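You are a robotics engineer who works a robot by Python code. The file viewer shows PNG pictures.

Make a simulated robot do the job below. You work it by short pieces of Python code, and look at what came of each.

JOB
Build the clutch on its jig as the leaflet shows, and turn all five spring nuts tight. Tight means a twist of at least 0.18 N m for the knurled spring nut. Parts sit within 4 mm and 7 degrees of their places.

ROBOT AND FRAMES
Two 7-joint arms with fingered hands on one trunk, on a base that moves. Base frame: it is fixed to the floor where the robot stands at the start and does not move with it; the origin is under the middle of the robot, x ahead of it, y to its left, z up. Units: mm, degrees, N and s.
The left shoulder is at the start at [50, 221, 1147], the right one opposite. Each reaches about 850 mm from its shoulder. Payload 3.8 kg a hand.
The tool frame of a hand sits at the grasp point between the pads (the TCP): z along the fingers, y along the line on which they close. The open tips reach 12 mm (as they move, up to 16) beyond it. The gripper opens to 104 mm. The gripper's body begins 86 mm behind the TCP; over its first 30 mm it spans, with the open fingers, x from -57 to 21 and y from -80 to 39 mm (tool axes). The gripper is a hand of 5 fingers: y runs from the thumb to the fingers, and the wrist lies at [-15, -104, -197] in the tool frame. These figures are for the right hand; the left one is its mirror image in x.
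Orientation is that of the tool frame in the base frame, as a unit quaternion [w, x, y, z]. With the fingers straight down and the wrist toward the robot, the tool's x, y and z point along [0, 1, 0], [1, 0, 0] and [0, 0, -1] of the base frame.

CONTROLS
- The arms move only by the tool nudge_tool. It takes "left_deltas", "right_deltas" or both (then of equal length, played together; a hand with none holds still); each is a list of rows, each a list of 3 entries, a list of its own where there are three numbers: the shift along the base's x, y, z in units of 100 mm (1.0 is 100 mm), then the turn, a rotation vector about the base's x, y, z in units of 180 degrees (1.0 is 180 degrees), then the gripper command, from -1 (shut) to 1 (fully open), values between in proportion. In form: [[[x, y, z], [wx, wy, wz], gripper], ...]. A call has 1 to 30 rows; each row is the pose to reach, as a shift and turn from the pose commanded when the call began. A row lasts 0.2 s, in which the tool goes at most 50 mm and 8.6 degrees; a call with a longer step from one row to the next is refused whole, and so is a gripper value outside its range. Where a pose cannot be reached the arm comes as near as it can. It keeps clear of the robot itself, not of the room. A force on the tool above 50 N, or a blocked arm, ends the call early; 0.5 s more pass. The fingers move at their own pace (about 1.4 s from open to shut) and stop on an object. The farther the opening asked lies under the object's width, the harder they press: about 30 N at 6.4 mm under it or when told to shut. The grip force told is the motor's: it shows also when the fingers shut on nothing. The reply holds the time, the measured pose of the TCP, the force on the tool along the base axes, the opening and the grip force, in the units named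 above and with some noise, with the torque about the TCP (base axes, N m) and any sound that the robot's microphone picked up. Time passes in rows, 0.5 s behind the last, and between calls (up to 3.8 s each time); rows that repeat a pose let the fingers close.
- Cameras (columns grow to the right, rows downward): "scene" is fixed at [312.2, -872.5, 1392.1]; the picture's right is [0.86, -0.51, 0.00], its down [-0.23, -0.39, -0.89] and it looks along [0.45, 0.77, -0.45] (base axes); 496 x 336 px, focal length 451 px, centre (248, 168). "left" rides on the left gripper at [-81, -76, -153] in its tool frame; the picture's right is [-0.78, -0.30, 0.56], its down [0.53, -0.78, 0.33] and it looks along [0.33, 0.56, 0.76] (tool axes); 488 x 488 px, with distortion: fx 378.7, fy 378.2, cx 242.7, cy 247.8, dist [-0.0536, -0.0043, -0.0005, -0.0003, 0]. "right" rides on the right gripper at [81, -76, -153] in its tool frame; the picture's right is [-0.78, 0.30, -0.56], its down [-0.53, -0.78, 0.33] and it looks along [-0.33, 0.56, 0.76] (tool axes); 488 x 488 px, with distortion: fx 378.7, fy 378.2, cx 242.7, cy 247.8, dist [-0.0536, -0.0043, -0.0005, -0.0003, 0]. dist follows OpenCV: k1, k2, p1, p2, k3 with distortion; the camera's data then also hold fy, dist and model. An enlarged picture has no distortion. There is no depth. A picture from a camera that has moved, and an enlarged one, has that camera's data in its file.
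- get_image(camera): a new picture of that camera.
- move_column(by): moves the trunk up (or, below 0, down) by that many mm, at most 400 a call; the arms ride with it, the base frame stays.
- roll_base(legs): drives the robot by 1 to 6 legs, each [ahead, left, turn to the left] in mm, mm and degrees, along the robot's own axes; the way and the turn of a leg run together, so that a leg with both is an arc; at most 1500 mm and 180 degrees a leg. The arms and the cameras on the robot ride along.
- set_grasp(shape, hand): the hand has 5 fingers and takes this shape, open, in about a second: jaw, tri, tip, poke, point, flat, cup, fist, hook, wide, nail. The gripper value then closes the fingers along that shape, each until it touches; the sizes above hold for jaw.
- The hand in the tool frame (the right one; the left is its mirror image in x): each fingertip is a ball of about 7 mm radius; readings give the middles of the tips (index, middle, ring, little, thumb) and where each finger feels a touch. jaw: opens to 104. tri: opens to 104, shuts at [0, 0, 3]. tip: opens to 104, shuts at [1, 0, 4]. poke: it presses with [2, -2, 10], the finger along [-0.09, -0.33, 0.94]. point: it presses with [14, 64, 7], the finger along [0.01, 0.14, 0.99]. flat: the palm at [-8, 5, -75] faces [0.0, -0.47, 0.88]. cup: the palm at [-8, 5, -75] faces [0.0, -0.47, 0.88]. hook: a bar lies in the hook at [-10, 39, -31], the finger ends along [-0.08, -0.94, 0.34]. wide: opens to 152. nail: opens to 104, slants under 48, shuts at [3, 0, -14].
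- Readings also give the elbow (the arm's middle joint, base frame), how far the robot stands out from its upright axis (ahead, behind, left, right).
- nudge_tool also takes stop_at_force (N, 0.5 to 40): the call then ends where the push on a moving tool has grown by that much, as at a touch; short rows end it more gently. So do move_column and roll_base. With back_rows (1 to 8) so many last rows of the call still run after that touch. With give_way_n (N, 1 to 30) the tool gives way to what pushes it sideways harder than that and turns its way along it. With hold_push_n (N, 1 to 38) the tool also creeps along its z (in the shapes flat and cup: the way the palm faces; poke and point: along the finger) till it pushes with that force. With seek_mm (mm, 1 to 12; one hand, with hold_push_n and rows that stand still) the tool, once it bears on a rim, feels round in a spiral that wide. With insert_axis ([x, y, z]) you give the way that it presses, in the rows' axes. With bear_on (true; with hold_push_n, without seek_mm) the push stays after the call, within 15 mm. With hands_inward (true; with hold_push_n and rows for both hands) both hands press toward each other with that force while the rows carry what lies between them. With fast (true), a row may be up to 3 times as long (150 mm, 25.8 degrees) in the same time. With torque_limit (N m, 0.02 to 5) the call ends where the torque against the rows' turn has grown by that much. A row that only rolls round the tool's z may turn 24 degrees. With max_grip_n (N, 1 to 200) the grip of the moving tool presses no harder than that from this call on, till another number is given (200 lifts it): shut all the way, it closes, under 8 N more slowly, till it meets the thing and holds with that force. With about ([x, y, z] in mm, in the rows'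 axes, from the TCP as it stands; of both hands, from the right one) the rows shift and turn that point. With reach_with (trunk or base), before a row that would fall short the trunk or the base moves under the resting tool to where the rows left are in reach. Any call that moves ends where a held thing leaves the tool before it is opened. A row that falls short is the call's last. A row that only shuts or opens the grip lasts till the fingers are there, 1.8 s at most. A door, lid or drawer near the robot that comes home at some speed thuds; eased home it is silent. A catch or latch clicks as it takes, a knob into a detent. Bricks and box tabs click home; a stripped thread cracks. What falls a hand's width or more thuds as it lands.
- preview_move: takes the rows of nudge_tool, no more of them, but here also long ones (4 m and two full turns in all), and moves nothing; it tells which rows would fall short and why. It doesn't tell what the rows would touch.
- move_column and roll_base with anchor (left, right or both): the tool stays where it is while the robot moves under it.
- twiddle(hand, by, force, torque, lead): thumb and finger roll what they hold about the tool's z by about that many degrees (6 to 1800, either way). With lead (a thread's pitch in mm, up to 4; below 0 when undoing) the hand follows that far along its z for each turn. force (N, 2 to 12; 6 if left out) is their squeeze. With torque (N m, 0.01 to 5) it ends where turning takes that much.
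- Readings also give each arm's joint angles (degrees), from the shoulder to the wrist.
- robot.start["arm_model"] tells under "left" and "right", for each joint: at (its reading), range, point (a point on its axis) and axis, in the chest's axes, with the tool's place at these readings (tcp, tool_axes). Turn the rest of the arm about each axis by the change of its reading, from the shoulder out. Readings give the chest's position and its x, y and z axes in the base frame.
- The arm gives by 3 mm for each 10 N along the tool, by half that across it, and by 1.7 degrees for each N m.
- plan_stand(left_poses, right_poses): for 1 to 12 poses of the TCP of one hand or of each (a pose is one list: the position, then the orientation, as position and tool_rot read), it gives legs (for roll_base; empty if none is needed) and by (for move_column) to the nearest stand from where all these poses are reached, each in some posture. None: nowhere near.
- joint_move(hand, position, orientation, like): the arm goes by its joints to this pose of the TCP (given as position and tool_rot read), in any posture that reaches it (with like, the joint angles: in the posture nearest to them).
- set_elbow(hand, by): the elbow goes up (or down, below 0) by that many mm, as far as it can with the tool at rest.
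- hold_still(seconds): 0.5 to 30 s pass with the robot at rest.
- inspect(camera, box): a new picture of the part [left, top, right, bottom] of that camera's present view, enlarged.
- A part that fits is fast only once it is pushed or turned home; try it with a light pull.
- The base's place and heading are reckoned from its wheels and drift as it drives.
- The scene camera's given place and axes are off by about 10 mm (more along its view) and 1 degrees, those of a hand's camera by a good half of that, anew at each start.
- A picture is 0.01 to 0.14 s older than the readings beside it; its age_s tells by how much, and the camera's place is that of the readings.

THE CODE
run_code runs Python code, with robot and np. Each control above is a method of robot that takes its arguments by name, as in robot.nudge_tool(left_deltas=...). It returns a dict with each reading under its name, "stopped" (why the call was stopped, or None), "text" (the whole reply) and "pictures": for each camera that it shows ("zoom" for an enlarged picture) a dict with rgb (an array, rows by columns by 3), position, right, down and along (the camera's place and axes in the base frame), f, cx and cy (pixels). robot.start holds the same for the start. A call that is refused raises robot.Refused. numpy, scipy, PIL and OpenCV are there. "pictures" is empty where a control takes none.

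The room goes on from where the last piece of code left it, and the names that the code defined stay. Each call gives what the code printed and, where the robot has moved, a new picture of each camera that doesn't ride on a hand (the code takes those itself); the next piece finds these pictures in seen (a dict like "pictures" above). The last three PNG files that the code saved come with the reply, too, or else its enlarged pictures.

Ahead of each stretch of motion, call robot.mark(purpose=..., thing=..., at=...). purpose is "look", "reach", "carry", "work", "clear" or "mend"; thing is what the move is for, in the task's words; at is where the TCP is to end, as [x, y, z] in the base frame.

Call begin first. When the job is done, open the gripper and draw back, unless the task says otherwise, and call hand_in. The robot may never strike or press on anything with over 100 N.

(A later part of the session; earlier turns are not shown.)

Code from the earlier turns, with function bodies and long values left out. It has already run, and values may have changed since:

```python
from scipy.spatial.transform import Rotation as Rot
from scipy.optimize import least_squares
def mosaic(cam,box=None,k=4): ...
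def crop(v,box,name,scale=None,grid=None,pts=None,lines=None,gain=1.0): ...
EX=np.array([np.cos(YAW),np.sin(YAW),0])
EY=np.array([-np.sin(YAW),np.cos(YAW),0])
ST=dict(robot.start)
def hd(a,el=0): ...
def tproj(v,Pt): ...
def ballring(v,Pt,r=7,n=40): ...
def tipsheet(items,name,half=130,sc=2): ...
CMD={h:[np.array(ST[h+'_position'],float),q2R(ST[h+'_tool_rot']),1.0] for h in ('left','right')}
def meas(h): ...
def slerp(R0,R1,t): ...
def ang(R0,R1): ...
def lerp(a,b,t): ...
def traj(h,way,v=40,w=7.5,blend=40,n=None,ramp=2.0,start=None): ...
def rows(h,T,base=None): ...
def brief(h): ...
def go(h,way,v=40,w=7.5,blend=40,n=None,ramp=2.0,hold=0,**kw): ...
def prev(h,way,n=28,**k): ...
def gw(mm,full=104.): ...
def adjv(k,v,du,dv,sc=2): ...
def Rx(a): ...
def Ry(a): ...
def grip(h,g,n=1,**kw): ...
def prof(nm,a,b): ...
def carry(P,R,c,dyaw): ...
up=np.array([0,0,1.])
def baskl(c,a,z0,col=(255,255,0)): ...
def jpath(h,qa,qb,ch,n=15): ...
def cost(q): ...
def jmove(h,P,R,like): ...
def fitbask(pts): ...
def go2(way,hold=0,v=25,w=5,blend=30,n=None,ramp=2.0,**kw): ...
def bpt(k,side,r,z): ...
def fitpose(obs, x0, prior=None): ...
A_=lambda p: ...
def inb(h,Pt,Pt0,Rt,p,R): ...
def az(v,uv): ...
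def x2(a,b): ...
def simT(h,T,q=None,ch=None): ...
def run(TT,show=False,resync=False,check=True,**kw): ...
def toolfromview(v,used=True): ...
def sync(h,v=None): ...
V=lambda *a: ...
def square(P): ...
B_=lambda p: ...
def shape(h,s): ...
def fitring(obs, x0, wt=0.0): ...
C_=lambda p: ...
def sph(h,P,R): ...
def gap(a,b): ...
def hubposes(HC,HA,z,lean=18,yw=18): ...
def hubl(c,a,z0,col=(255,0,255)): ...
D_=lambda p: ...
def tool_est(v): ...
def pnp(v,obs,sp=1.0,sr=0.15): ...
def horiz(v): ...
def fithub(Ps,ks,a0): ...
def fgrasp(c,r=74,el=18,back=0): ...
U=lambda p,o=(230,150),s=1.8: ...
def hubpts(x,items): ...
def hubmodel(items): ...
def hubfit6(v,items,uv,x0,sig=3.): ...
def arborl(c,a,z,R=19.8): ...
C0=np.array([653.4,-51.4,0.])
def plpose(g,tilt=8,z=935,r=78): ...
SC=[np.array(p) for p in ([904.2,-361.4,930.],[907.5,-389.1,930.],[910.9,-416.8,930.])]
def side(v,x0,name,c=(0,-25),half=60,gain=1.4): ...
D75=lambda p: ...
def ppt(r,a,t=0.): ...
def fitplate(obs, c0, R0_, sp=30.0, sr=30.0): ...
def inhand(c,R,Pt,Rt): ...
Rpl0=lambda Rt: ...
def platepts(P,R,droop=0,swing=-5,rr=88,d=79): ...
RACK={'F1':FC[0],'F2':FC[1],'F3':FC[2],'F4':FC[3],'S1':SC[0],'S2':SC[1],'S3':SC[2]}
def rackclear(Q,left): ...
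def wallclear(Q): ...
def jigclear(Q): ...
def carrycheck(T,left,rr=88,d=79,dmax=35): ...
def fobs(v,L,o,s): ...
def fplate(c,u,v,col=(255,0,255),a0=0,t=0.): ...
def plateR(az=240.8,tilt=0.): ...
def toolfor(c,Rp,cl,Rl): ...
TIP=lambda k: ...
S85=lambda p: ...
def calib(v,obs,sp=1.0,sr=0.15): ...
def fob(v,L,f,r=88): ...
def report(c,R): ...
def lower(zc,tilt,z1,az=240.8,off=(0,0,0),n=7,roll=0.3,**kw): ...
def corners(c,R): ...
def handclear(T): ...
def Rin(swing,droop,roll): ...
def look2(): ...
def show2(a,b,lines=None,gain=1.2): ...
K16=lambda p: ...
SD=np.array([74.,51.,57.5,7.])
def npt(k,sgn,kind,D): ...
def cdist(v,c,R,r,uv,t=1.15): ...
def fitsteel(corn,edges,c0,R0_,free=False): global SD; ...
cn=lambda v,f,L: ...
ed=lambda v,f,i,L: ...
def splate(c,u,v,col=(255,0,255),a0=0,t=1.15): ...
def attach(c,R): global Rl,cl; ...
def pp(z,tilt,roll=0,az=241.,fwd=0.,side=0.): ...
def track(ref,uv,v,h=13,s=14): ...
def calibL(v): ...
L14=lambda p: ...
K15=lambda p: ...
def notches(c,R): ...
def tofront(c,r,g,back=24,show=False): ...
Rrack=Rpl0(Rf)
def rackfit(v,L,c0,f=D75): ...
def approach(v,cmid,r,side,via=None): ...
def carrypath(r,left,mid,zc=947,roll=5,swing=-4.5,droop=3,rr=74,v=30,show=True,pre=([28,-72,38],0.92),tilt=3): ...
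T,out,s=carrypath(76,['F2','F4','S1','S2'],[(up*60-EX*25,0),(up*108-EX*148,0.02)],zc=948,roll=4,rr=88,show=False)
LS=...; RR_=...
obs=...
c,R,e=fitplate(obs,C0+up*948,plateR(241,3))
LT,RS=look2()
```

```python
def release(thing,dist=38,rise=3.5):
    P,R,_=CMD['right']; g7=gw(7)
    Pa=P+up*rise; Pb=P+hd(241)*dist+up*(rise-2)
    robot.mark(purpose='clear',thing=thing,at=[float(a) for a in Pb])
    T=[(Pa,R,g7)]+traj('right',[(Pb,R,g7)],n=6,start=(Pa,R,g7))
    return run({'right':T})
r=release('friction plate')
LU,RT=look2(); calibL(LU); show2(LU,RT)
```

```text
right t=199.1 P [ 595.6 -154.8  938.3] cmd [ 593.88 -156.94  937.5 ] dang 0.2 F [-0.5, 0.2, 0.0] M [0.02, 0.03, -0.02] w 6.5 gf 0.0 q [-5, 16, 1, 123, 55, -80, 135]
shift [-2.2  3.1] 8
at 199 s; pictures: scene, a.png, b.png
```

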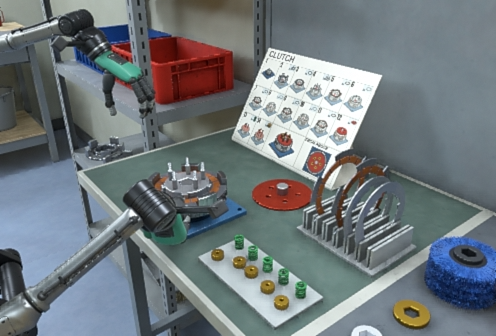

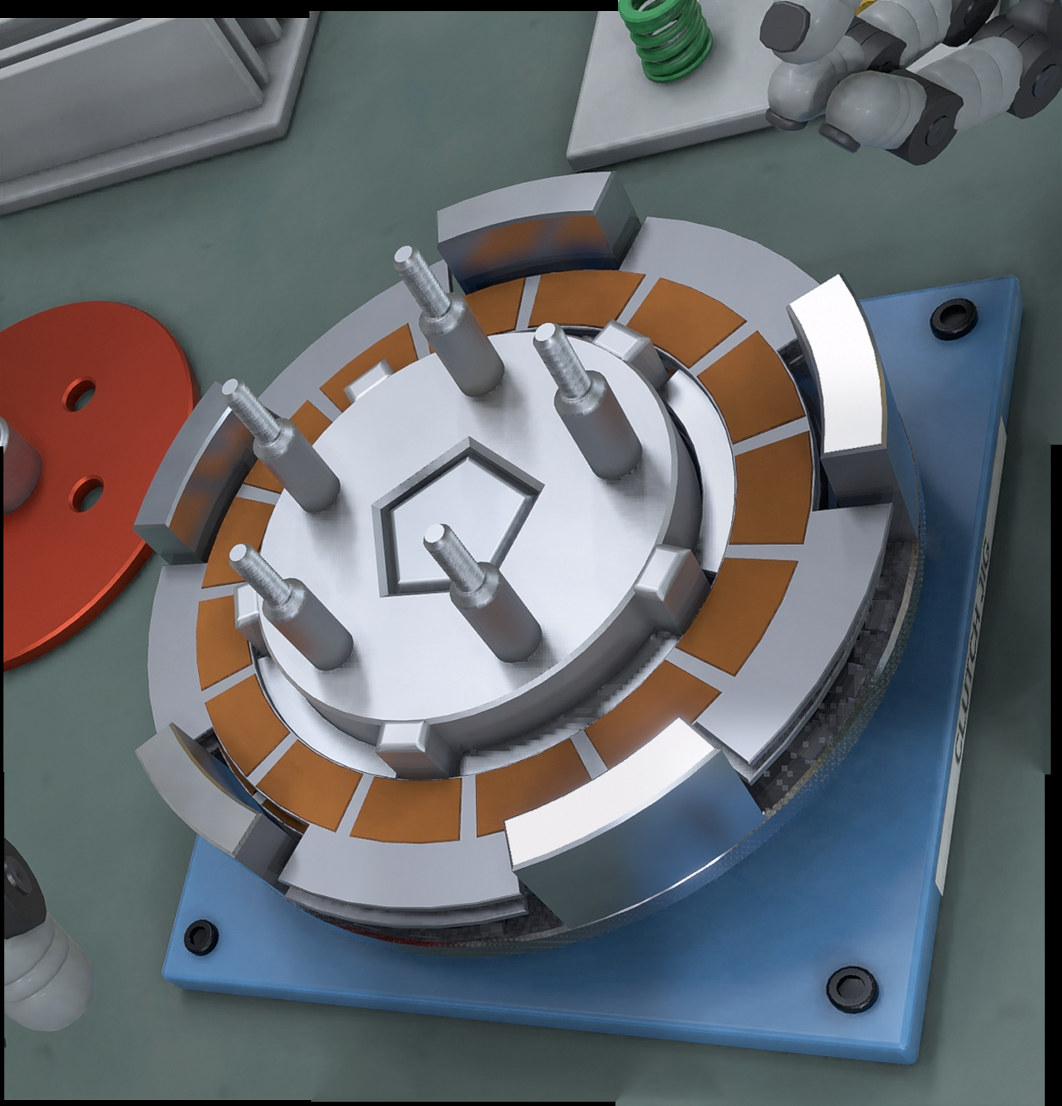

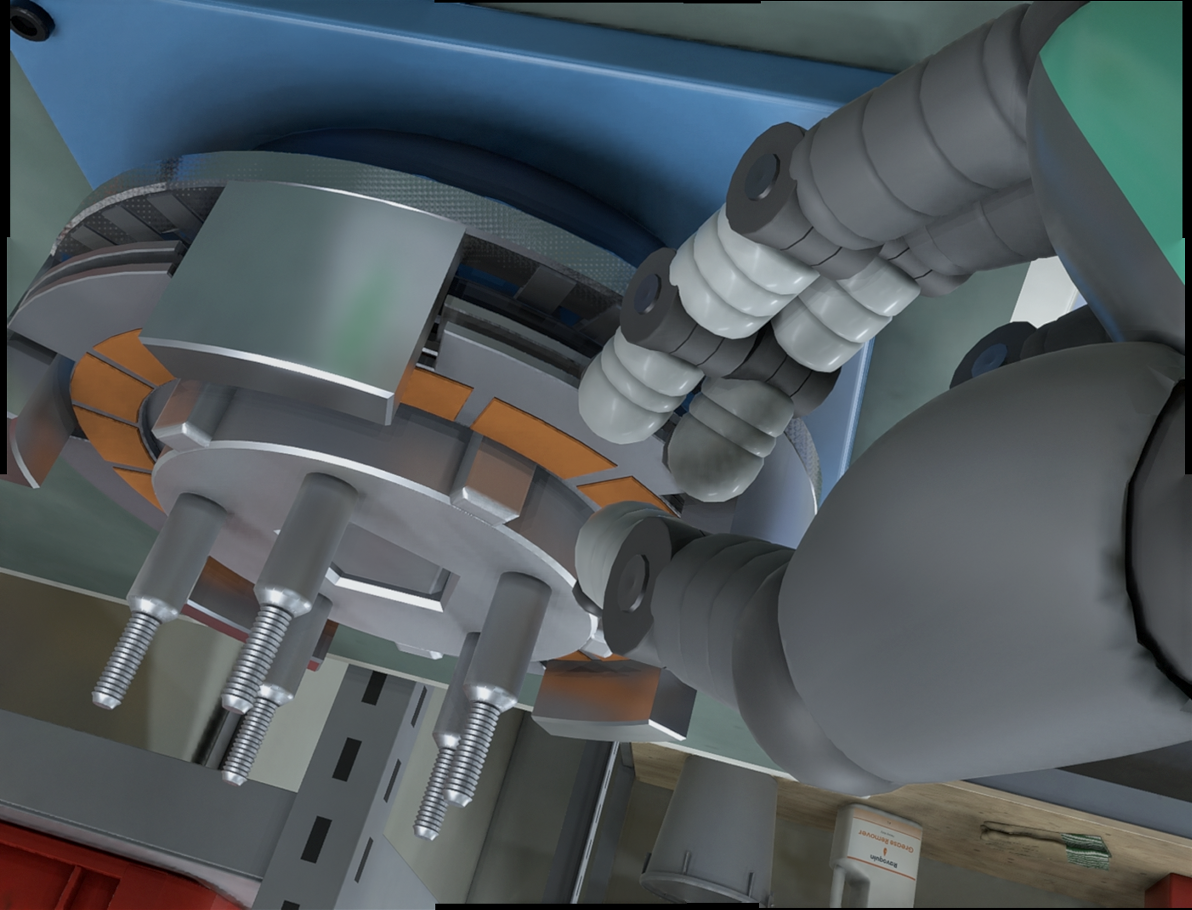

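```python
calib(RT,[(TIP(k),S85(p)) for k,p in [(4,(104,705)),(3,(235,709)),(0,(233,780)),(2,(457,802)),(1,(425,835))]])
obs=fob(LU,[(0,1,(647,217)),(4,1,(891,503)),(4,-1,(750,762)),(3,1,(518,892)),(3,-1,(279,879)),(2,-1,(162,564))],S85)+fob(RT,[(0,1,(442,330))],S85)
c,R,e=fitplate(obs,C0+up*912,plateR(241,0)); print(e.round(1)); report(c,R)
if abs(c[2]-911.6)<1.5:
    sync('right',RT)
    THING='steel plate'
    T=tofront(SC[1]-EX*1.5,68,gw(11))
    robot.mark(purpose='reach',thing=THING,at=[float(a) for a in fgrasp(SC[1],68)[0]])
    r=run({'right':T+[T[-1]]}); print(ST['right_fingertips'])
    RU=mosaic('right',[40,120,380,460],4)
    L=[]
    for c_ in SC[:2]: L+=splate(c_,up,-EX,t=0)
    crop(RU,[0,0,RU.img.shape[1],RU.img.shape[0]],'a.png',0.75,gain=1.2,lines=L)
    crop(RU,[0,0,RU.img.shape[1],RU.img.shape[0]],'b.png',0.75,gain=1.2)
```

```text
cam [ 1.12 -0.75 -3.33  0.11  0.15  0.07] [0.19 0.15 0.26 0.18 0.16]
[0.3 0.1 0.3 1.  0.4 0.1 0.3]
centre-C0 [ -0.65  -0.58 911.31] az 240.55 tilt 0.1 roll 0.6
sync right [[1.72 2.14 0.8 ]
 [1.5  1.6  2.87]]
15 (np.float64(0.002864966560604648), np.float64(17.385866817801983), np.float64(10.06816705204568)) 901 jig 23
right t=202.8 P [ 812.  -399.7  959. ] cmd [ 815.84 -400.19  959.51] dang 0.1 F [0.2, -0.2, 0.0] M [-0.02, -0.03, 0.0] w 10.3 gf 0.0 q [20, 27, -17, 90, -34, -52, 146]
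[[8.5, 12.7, 4.0], [-7.9, 11.3, 4.0], [-24.5, -6.4, -55.9], [-36.3, -8.8, -61.8], [-0.3, -13.0, 2.7]]
at 203 s; pictures: scene, a.png, b.png
```

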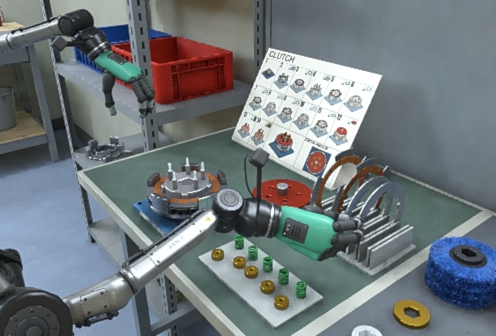

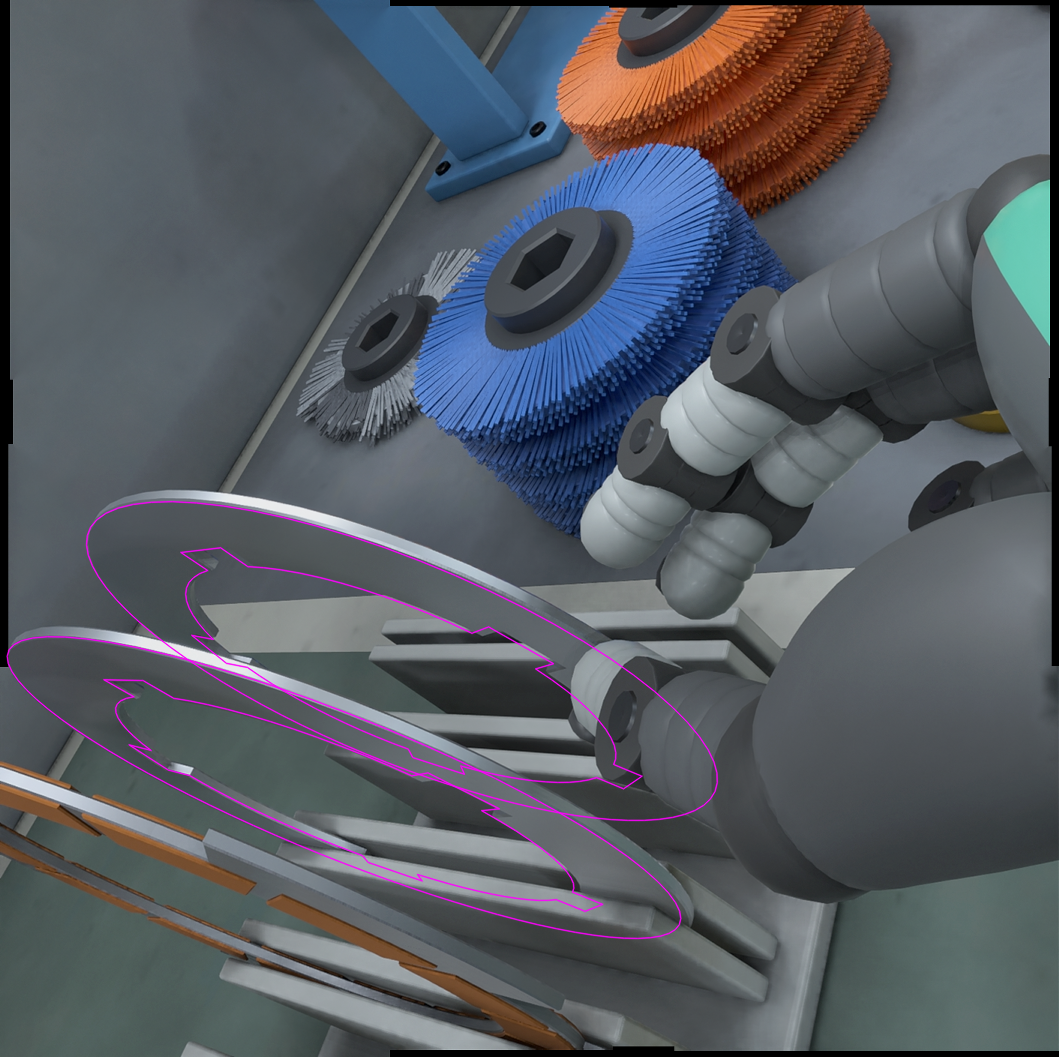

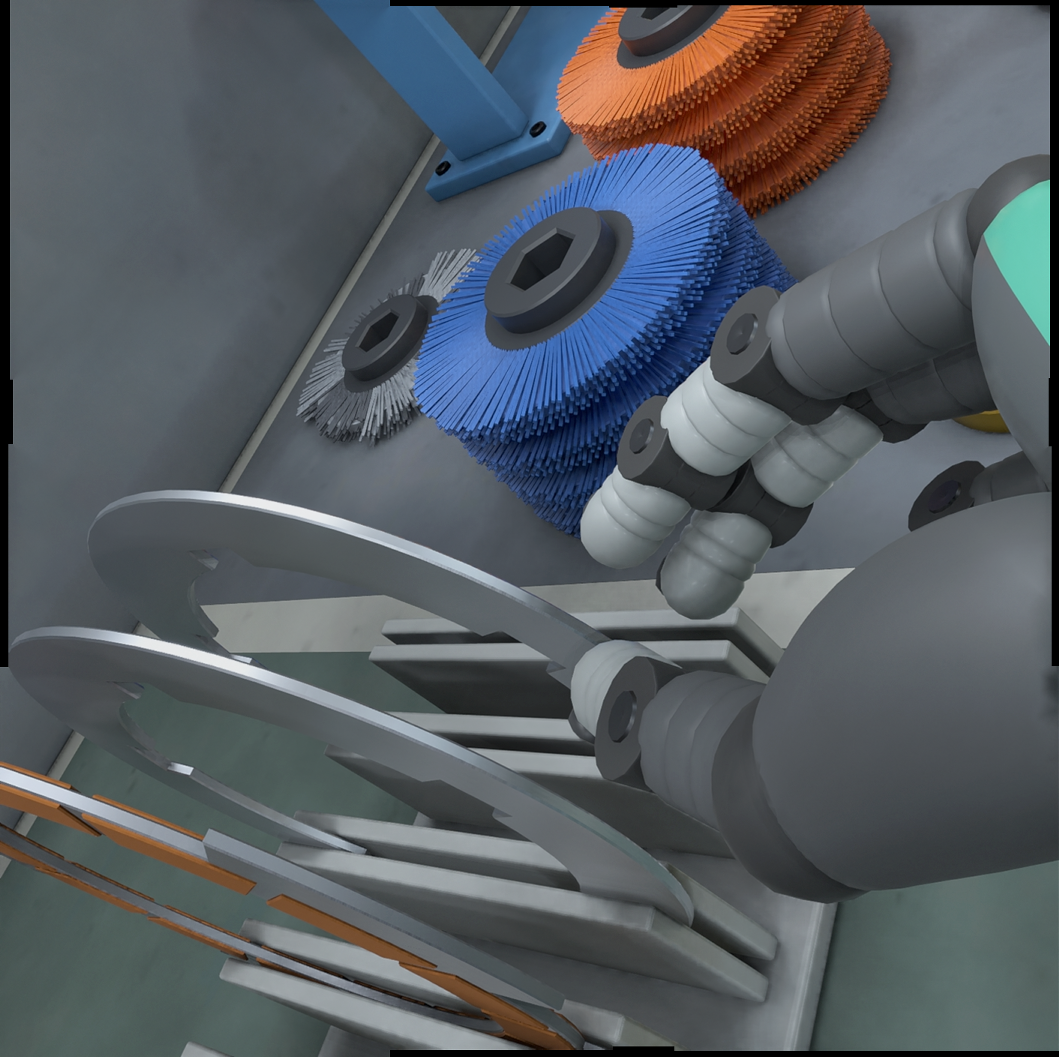

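```python
def rackfitS(v,cs,es,c0,f=D75):
    RR=lambda x:Rot.from_rotvec(np.radians(x[3:])).as_matrix()@Rrack
    def g(x):
        c=c0+EX*x[0]+EY*x[1]+up*x[2]; R=RR(x); out=[]
        for k,sgn,kd,p in cs:
            Pw=c+R@npt(k,sgn,kd,SD); out+=list((v.proj(Pw)-f(p))*np.linalg.norm(Pw-v.pos0)/v.f/0.4)
        out+=[cdist(v,c,R,SD[0]-0.3,f(p))/0.3 for p in es]
        return np.r_[out,x[:3]/[10,2,1.5],x[3:]/0.7]
    s=least_squares(g,np.zeros(6),loss='soft_l1',f_scale=2); x=s.x; c=c0+EX*x[0]+EY*x[1]+up*x[2]; R=RR(x)
    ce=c+R@[66,0,0]-Rrack@[66,0,0]
    print('d',x.round(1),'res %.2f'%(np.abs(s.fun[:-6]).max()*0.35),'at the pinch',np.round([(ce-c0)@EX,(ce-c0)@EY,(ce-c0)[2]],1)); return ce
s2=rackfitS(RU,[(0,1,'o',(493,631)),(0,-1,'o',(562,668)),(0,-1,'i',(547,669)),(1,1,'o',(190,552))],[(89,545),(180,501),(350,531),(500,595)],SC[1]-EY*1.15)
s1=rackfitS(RU,[(0,1,'o',(440,780)),(0,-1,'o',(510,815)),(1,1,'o',(113,683))],[(10,655),(200,666),(400,745),(685,915)],SC[0]-EY*1.15)
RACK['S2']=s2; RACK['S1']=s1
```

```text
d [-2.9  0.9  0.5  0.4 -0.3  0. ] res 0.94 at the pinch [-3.   0.7  0.1]
d [-2.4  0.5  0.2 -0.1 -1.  -0.5] res 1.09 at the pinch [-2.7  1.  -0.9]
at 203 s; pictures: none, as the robot has not moved
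```

```python
res=approach(RU,s2,67,-2.5)
RV=mosaic('right',[0,100,400,488],3)
crop(RV,[0,0,RV.img.shape[1],RV.img.shape[0]],'a.png',0.8,gain=1.2)
if res and ST['right_grasp_force']>20:
    sync('right',RV)
    T,out,s=carrypath(65,['F2','F4','S1'],[(up*58-EX*25,0),(up*102-EX*148,0.02)],zc=946,roll=-1,swing=-2.7,droop=9,rr=74,show=False,tilt=8)
```

```text
view - cmd [-2.9  1.5 -0.1] ang 0.17
right t=204.6 P [ 840.9 -401.5  952.3] cmd [ 841.17 -401.95  952.02] dang 0.3 F [0.0, 0.3, 0.0] M [0.04, -0.03, 0.01] w 10.3 gf 0.0 q [25, 24, -18, 82, -36, -49, 147]
  > right_mean force: [0.13, 0.62, 0.15]
  > right_touch: [[2.9, 1.5, 2.5], [-5.9, 1.1, 2.7], -, -, [0.5, -2.0, 1.8]]
right t=205.6 P [ 842.4 -399.4  951.4] cmd [ 840.87 -399.47  952.02] dang 0.3 F [1.1, 1.2, 0.4] M [-0.08, -0.04, 0.02] w 1.7 gf 29.4 q [25, 24, -18, 82, -36, -49, 147]
[[4.7, 5.2, 3.5], [-7.8, 5.9, 2.7], [-24.2, -7.3, -57.5], [-36.6, -8.5, -64.2], [-0.1, -7.0, 2.2]]
sync right [[ 1.53  0.07 -0.62]
 [ 0.13  0.72 -0.44]]
24 (np.float64(0.0041695390434634706), np.float64(12.08030984248353), np.float64(7.647704499107494)) rack 14.0 jig 31.0
at 206 s; pictures: scene, a.png
```

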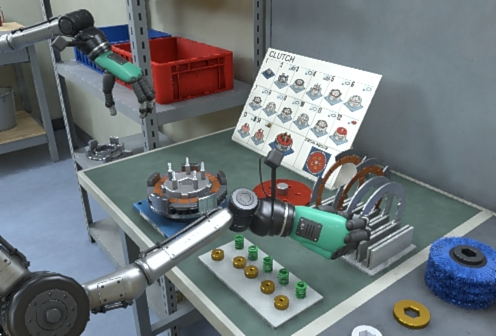

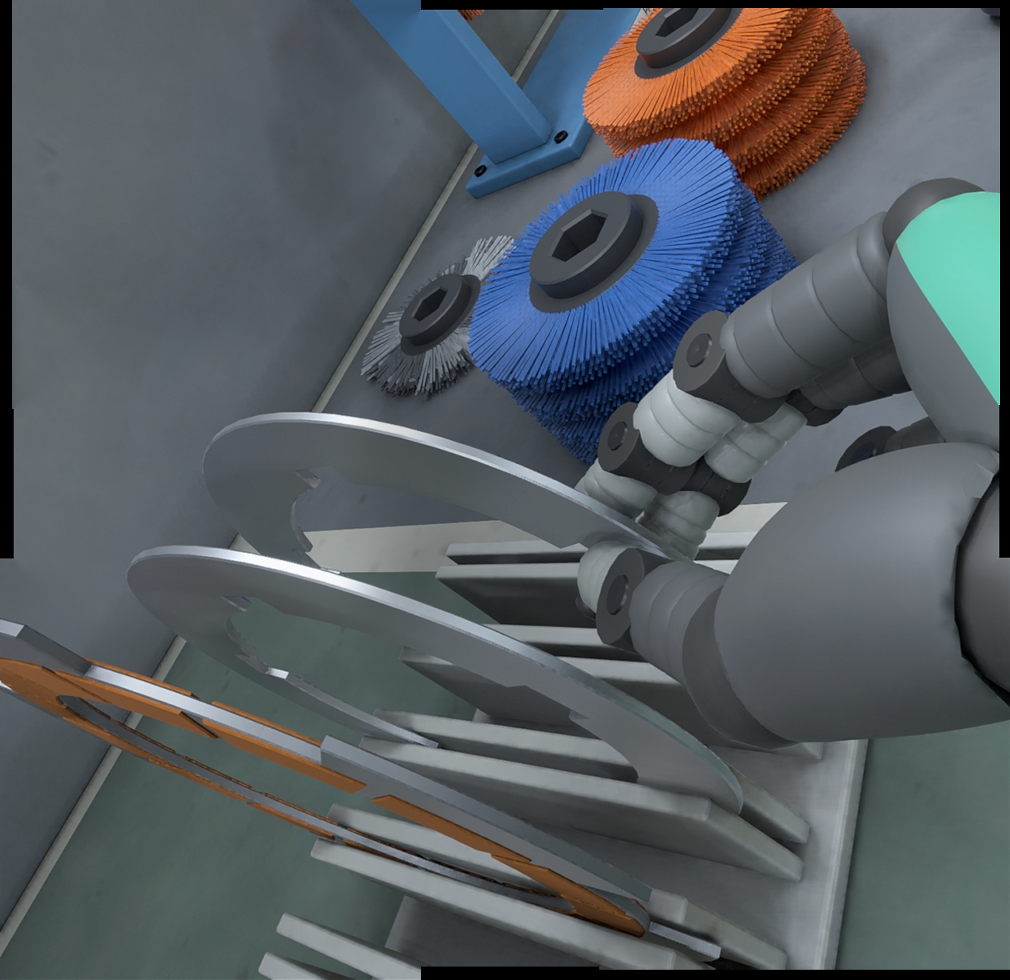

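```python
robot.mark(purpose='carry',thing=THING,at=[622.,-108.,940.])
P=CMD['right'][0].copy()
r=go('right',[(P+up*24-EX*6,None,None)],n=4,hold=1); print(ST['right_fingertips'])
RW=mosaic('right',[0,100,400,488],3)
crop(RW,[0,0,RW.img.shape[1],RW.img.shape[0]],'a.png',0.8,gain=1.2,lines=splate(s2+up*24-EX*6,up,-EX,t=-1.15))
```

```text
> right_touch: [[11.6, 0.0, 2.4], [-9.6, -1.1, 3.8], -, -, [-0.1, -1.7, 1.7]]
right t=206.9 P [ 834.8 -401.1  974.8] cmd [ 835.74 -399.79  975.49] dang 0.2 F [-0.4, 0.9, -1.4] M [0.02, 0.12, -0.08] w 0.0 gf 29.4 q [25, 26, -18, 87, -33, -52, 144]
[[10.5, 3.9, 3.7], [-9.1, 4.6, 3.2], [-24.9, -4.2, -65.7], [-37.0, -4.8, -71.2], [-0.1, -7.0, 2.2]]
at 207 s; pictures: scene, a.png
```

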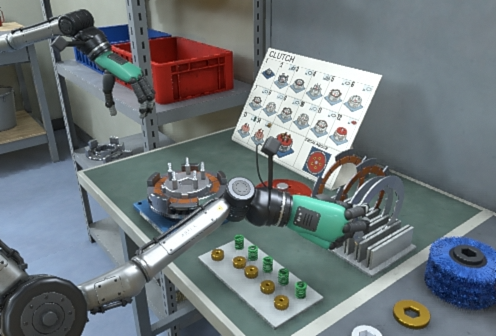

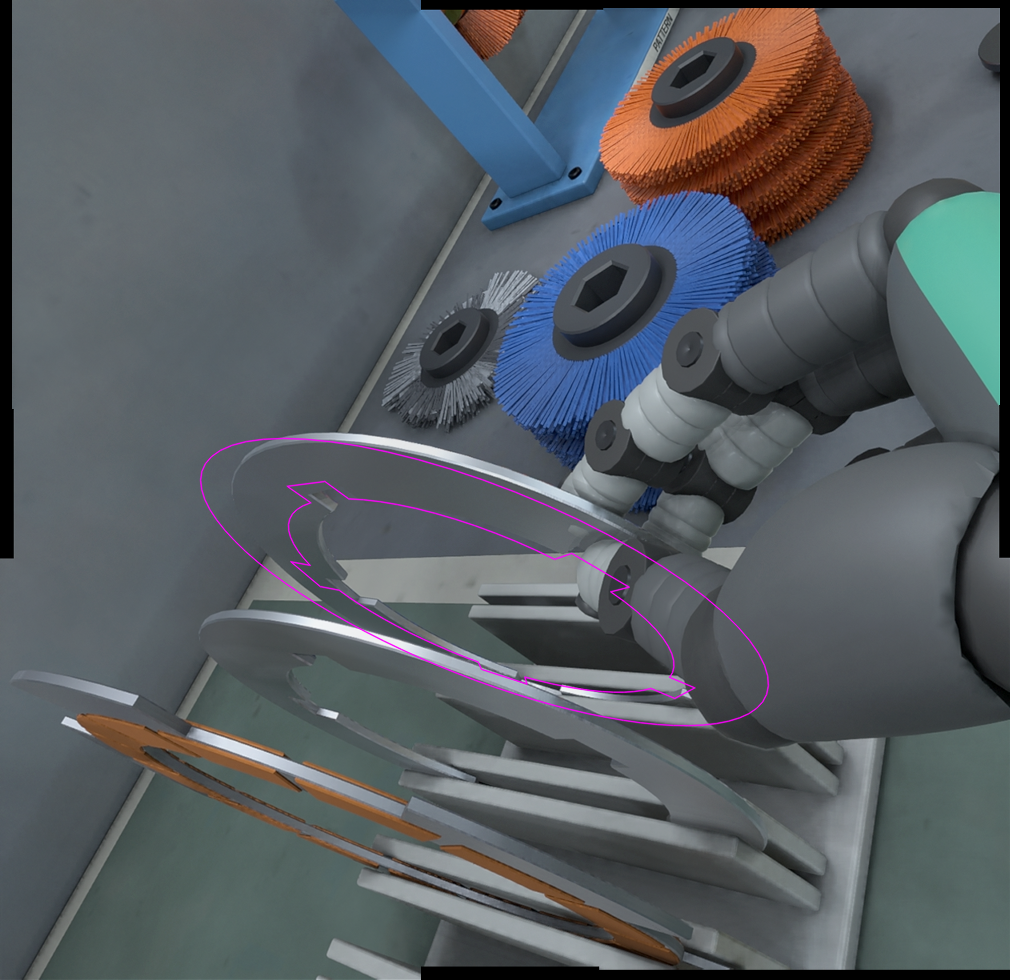

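```python
T,out,s=carrypath(64,['F2','F4','S1'],[(up*38-EX*20,0),(up*80-EX*144,0.02)],zc=947,roll=-1,swing=-4.2,droop=9,rr=74,show=False,tilt=8)
if out[:,3].min()>12 and out[:-3,5].min()>12 and s[1]>3:
    r=run({'right':T+[T[-1]]}); print(ST['right_fingertips'])
    LV,RX=look2(); calibL(LV); show2(LV,RX,gain=1.05)
```

```text
23 (np.float64(0.003817735576014964), np.float64(11.74659472882945), np.float64(7.497513471060586)) rack 16.0 jig 32.0
  > right_touch: [[6.3, 1.0, 3.7], [-8.9, 0.4, 3.5], -, -, [-0.8, -2.4, 0.6]]
right t=212.2 P [ 618.9 -111.7  955.7] cmd [ 620.66 -109.49  956.65] dang 0.6 F [-0.5, -0.8, -0.9] M [-0.1, 0.04, 0.01] w 0.0 gf 30.1 q [-1, 14, -7, 122, 49, -73, 140]
[[6.0, 5.0, 2.9], [-9.1, 4.6, 3.2], [-25.3, -5.1, -65.9], [-37.0, -4.8, -71.2], [-1.1, -6.6, 2.1]]
shift [-1.6  2.9] 7
at 212 s; pictures: scene, a.png, b.png
```

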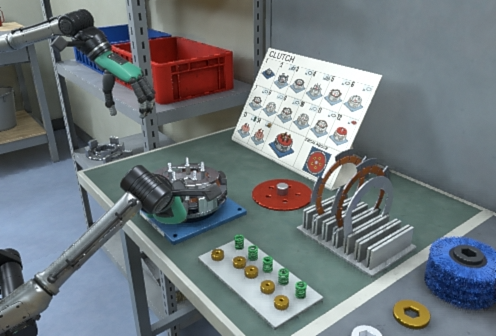

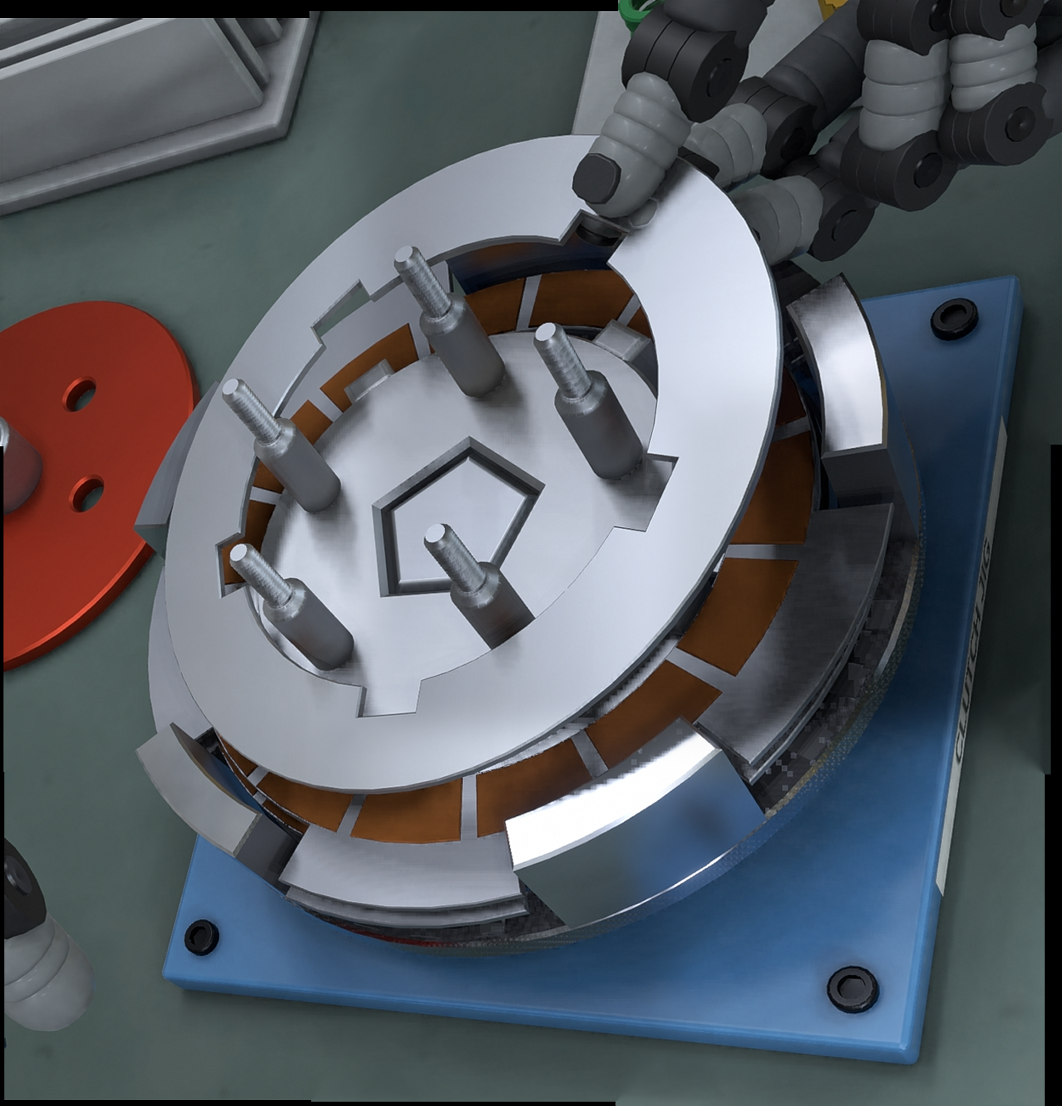

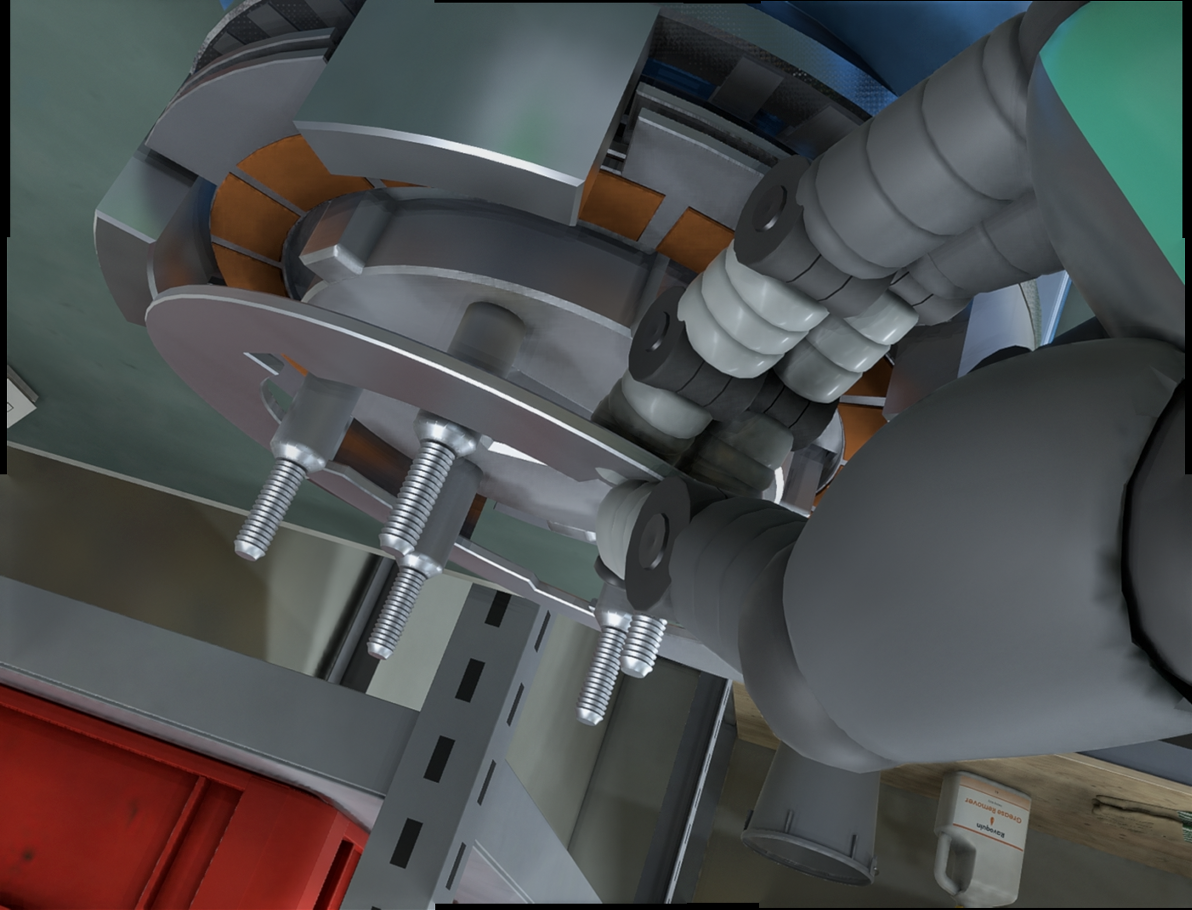

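```python
calib(RX,[(TIP(k),S85(p)) for k,p in [(4,(248,555)),(3,(394,551)),(0,(378,655)),(2,(635,673)),(1,(588,721))]])
corn=cn(LV,S85,[(1,-1,'o',(361,278)),(1,1,'o',(311,328)),(1,-1,'i',(372,295)),(2,-1,'o',(217,544)),(2,1,'o',(221,597)),(3,-1,'o',(356,717)),(3,1,'o',(415,712)),(3,1,'i',(420,681)),(3,-1,'i',(360,686)),(4,-1,'o',(646,531)),(4,1,'o',(678,457)),(4,-1,'i',(614,526)),(0,1,'i',(559,238)),(0,1,'o',(581,209)),(0,-1,'i',(608,262))])
corn+=cn(RX,S85,[(1,1,'o',(244,352)),(3,-1,'o',(533,588))])
edges=ed(RX,S85,0,[(146,320),(250,304),(450,375),(600,449)])+ed(LV,S85,0,[(570,135),(165,570),(370,789),(779,350)])
c,R=fitsteel(corn,edges,C0+up*947,plateR(241,8)); report(c,R); inhand(c,R,*tool_est(RX)); notches(c,R)
```

```text
cam [ 0.78 -0.47 -1.29  0.03  0.01  0.04] [0.14 0.1  0.22 0.13 0.12]
res [0.3 0.8 0.4 0.3 0.2 0.2 0.  0.2 0.1 0.2 0.1 0.1 0.1 0.1 0.2 0.4 0.9] [ 0.2  0.1 -0.2 -0.3 -0.3  0.  -0.1  0.2]
centre-C0 [ -3.44  -2.71 943.76] az 241.02 tilt 9.2 roll -2.1
centre in tool [-7.4 11.3 64.7] swing -4.6 droop 10.1 roll 2.2 pinch in plate [62.8  2.4  0.4]
241  rad 61.0 tan -9.2 z 952.1 | rad 61.0 tan 5.7 z 951.5 |  next arc r 53.3 z 948.1
313  rad 57.1 tan -12.0 z 944.6 | rad 57.2 tan 2.7 z 942.2 |  next arc r 48.1 z 938.3
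25  rad 52.4 tan -8.9 z 934.4 | rad 52.4 tan 5.9 z 933.5 |  next arc r 46.3 z 934.5
97  rad 54.7 tan -3.3 z 935.5 | rad 54.8 tan 11.5 z 937.4 |  next arc r 51.6 z 941.9
169  rad 60.3 tan -4.4 z 946.5 | rad 60.2 tan 10.4 z 948.5 |  next arc r 55.0 z 950.3
at 212 s; pictures: none, as the robot has not moved
```

```python
attach(c,R)
r=go('right',[pp(940.5,10.5,0,fwd=1.5),pp(931.4,12.5,0.3,fwd=1.7)],v=10,w=3,n=7,blend=2,stop_at_force=4); print(ST['right_fingertips'])
LW,RY=look2(); calibL(LW)
crop(LW,[200,180,950,1000],'a.png',1.4,gain=1.0)
crop(RY,[100,300,900,950],'b.png',1.5,gain=1.1)
```

```text
> right_touch: [[6.0, 0.7, 4.1], [-10.5, -0.2, 5.8], -, -, [-2.2, -2.5, 0.9]]
  > stopped in row 6 (right hand): the force on the tool changed by as much as was asked; the commanded pose now lies on the row's line, as far along as the tool got
STOPPED: stopped in row 6 (right hand): the force on the tool changed by as much as was asked; the commanded pose now lies on the row's line, as far along as the tool got
right t=213.8 P [ 623.  -105.2  955.7] cmd [ 623.  -105.2  955.7] dang 0.0 F [-0.2, -0.7, -1.3] M [-0.13, 0.06, 0.04] w 0.5 gf 30.1 q [0, 14, -8, 122, 46, -73, 141]
[[6.0, 5.0, 2.9], [-10.3, 4.0, 3.0], [-25.3, -5.1, -65.9], [-37.0, -4.8, -71.2], [-1.8, -7.6, 1.3]]
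shift [-1.7  2.7] 7
at 214 s; pictures: scene, a.png, b.png
```

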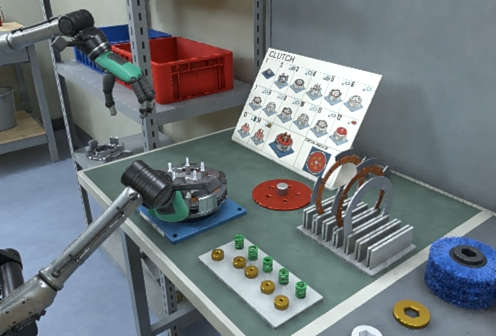

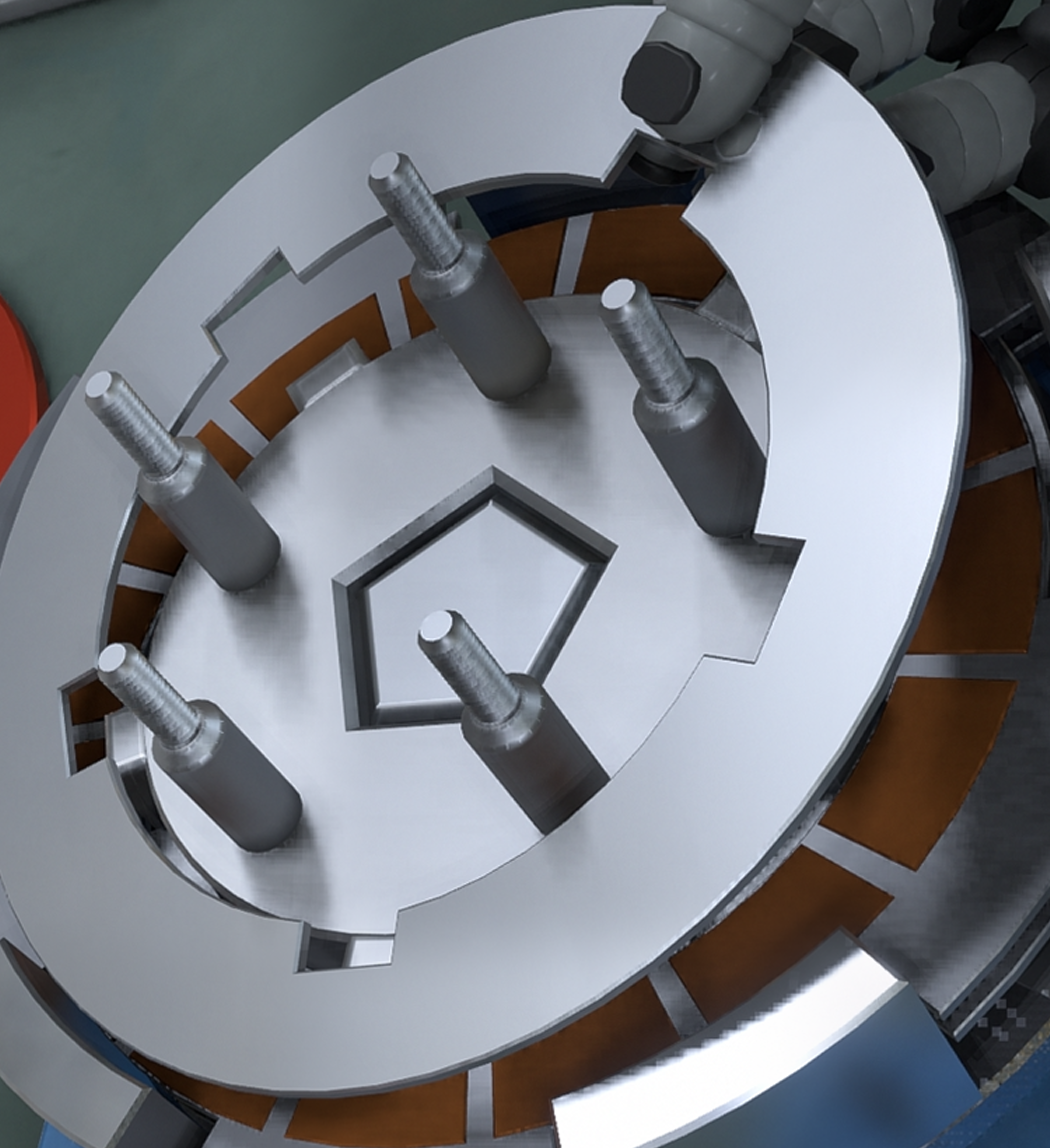

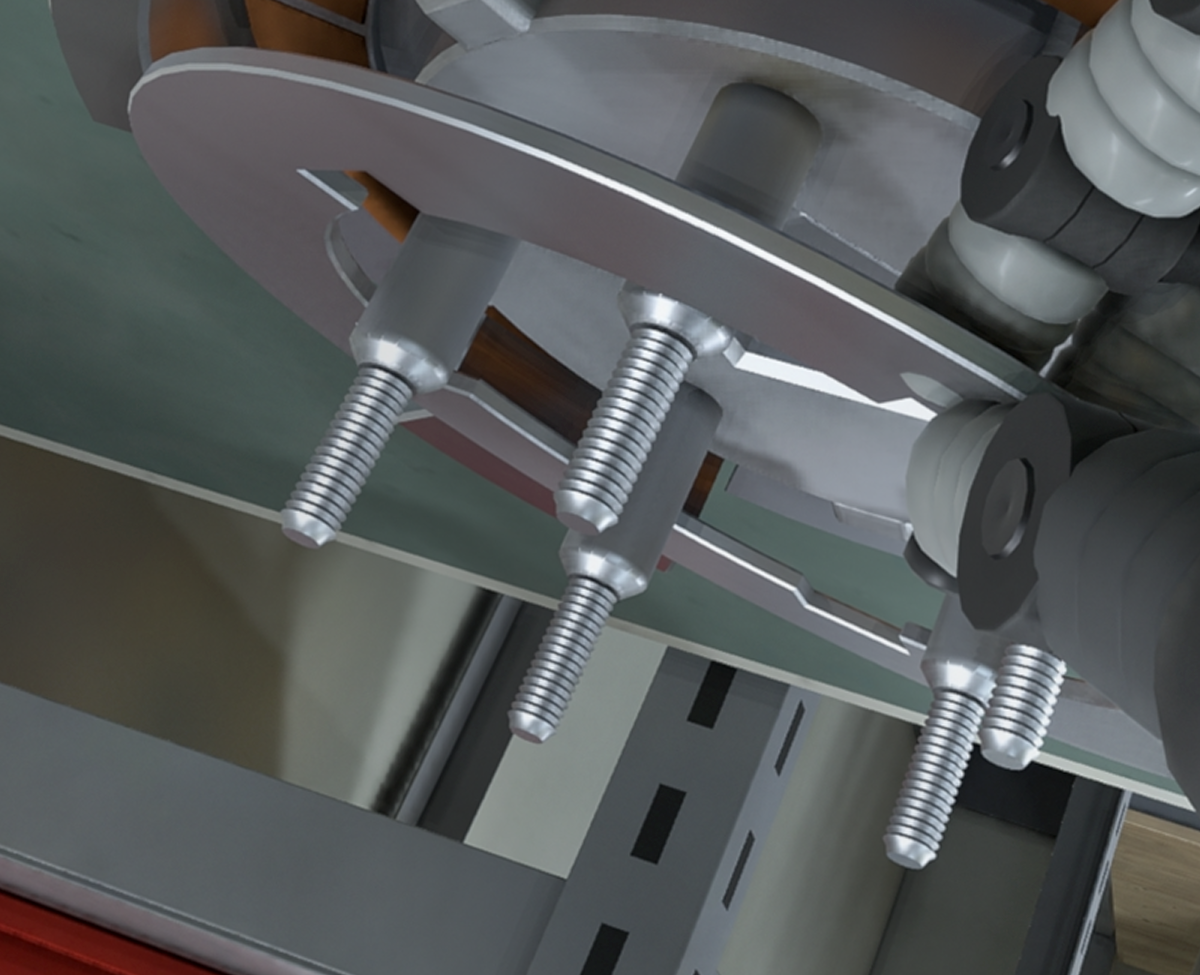

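```python
calib(RY,[(TIP(k),K15(p)) for k,p in [(4,(303,540)),(3,(580,526)),(0,(530,738)),(2,(1005,762)),(1,(908,862))]])
corn=cn(LW,L14,[(1,-1,'o',(279,246)),(1,1,'o',(202,327)),(2,-1,'o',(57,689)),(2,1,'o',(65,776)),(3,-1,'o',(295,973)),(3,1,'o',(391,964)),(3,1,'i',(398,911)),(4,-1,'o',(755,662)),(4,1,'o',(806,540)),(4,-1,'i',(703,655)),(4,1,'i',(754,533)),(0,1,'i',(601,179)),(0,1,'o',(636,129)),(0,-1,'i',(682,217))])
corn+=cn(RY,K15,[(1,1,'o',(297,170)),(3,-1,'o',(803,608)),(3,1,'o',(908,653))])
edges=ed(RY,K15,0,[(250,72),(500,147),(800,274),(129,110)])
c,R=fitsteel(corn,edges,C0+up*940,plateR(241,11)); report(c,R); inhand(c,R,*tool_est(RY)); notches(c,R); print(tool_est(RY)[0])
```

```text
cam [ 1.45 -0.91 -3.21 -0.07  0.05 -0.15] [0.07 0.08 0.07 0.05 0.11]
res [0.1 0.3 0.1 0.2 0.4 0.2 0.2 0.1 0.1 0.1 0.1 0.1 0.1 0.1 0.2 0.7 0.6] [ 0.1 -0.4  0.1 -0. ]
centre-C0 [ -0.12   1.95 941.47] az 242.09 tilt 10.6 roll -1.6
centre in tool [-8.8 10.9 65.2] swing -5.8 droop 9.6 roll 3.7 pinch in plate [63.4  2.5  0.6]
241  rad 55.2 tan -7.4 z 951.1 | rad 55.0 tan 7.4 z 950.7 |  next arc r 48.9 z 947.1
313  rad 56.1 tan -5.2 z 943.4 | rad 55.9 tan 9.4 z 940.7 |  next arc r 50.4 z 936.0
25  rad 57.4 tan -5.2 z 931.4 | rad 57.1 tan 9.7 z 930.2 |  next arc r 51.7 z 930.9
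97  rad 58.8 tan -5.9 z 931.8 | rad 58.7 tan 8.8 z 933.7 |  next arc r 52.6 z 938.8
169  rad 58.1 tan -8.5 z 943.9 | rad 57.7 tan 6.2 z 946.4 |  next arc r 49.9 z 948.8
[ 624.59 -108.42  953.67]
at 214 s; pictures: none, as the robot has not moved
```

```python
attach(c,R)
r=go('right',[pp(939.5,12,-0.5,fwd=1.9),pp(934.2,15.2,0.3,fwd=2.3)],v=10,w=3,n=5,blend=2,stop_at_force=6); print(ST['right_fingertips'])
LX,RZ=look2(); calibL(LX)
crop(LX,[200,180,950,1000],'a.png',1.4,gain=1.0)
crop(RZ,[100,300,900,950],'b.png',1.5,gain=1.1)
```

```text
> right_touch: [[6.4, 0.9, 3.7], [-10.0, 0.4, 4.3], -, -, [-1.2, -2.0, 0.8]]
right t=215.2 P [ 623.5 -106.   952.3] cmd [ 623.76 -103.35  953.44] dang 0.5 F [-1.3, -0.4, -0.7] M [-0.12, 0.09, 0.0] w 0.6 gf 30.0 q [2, 14, -11, 123, 40, -77, 145]
[[6.0, 5.0, 2.9], [-10.3, 4.0, 3.0], [-25.3, -5.1, -65.9], [-37.0, -4.8, -71.2], [-1.8, -7.6, 1.3]]
shift [-1.   1.5] 6
at 215 s; pictures: scene, a.png, b.png
```

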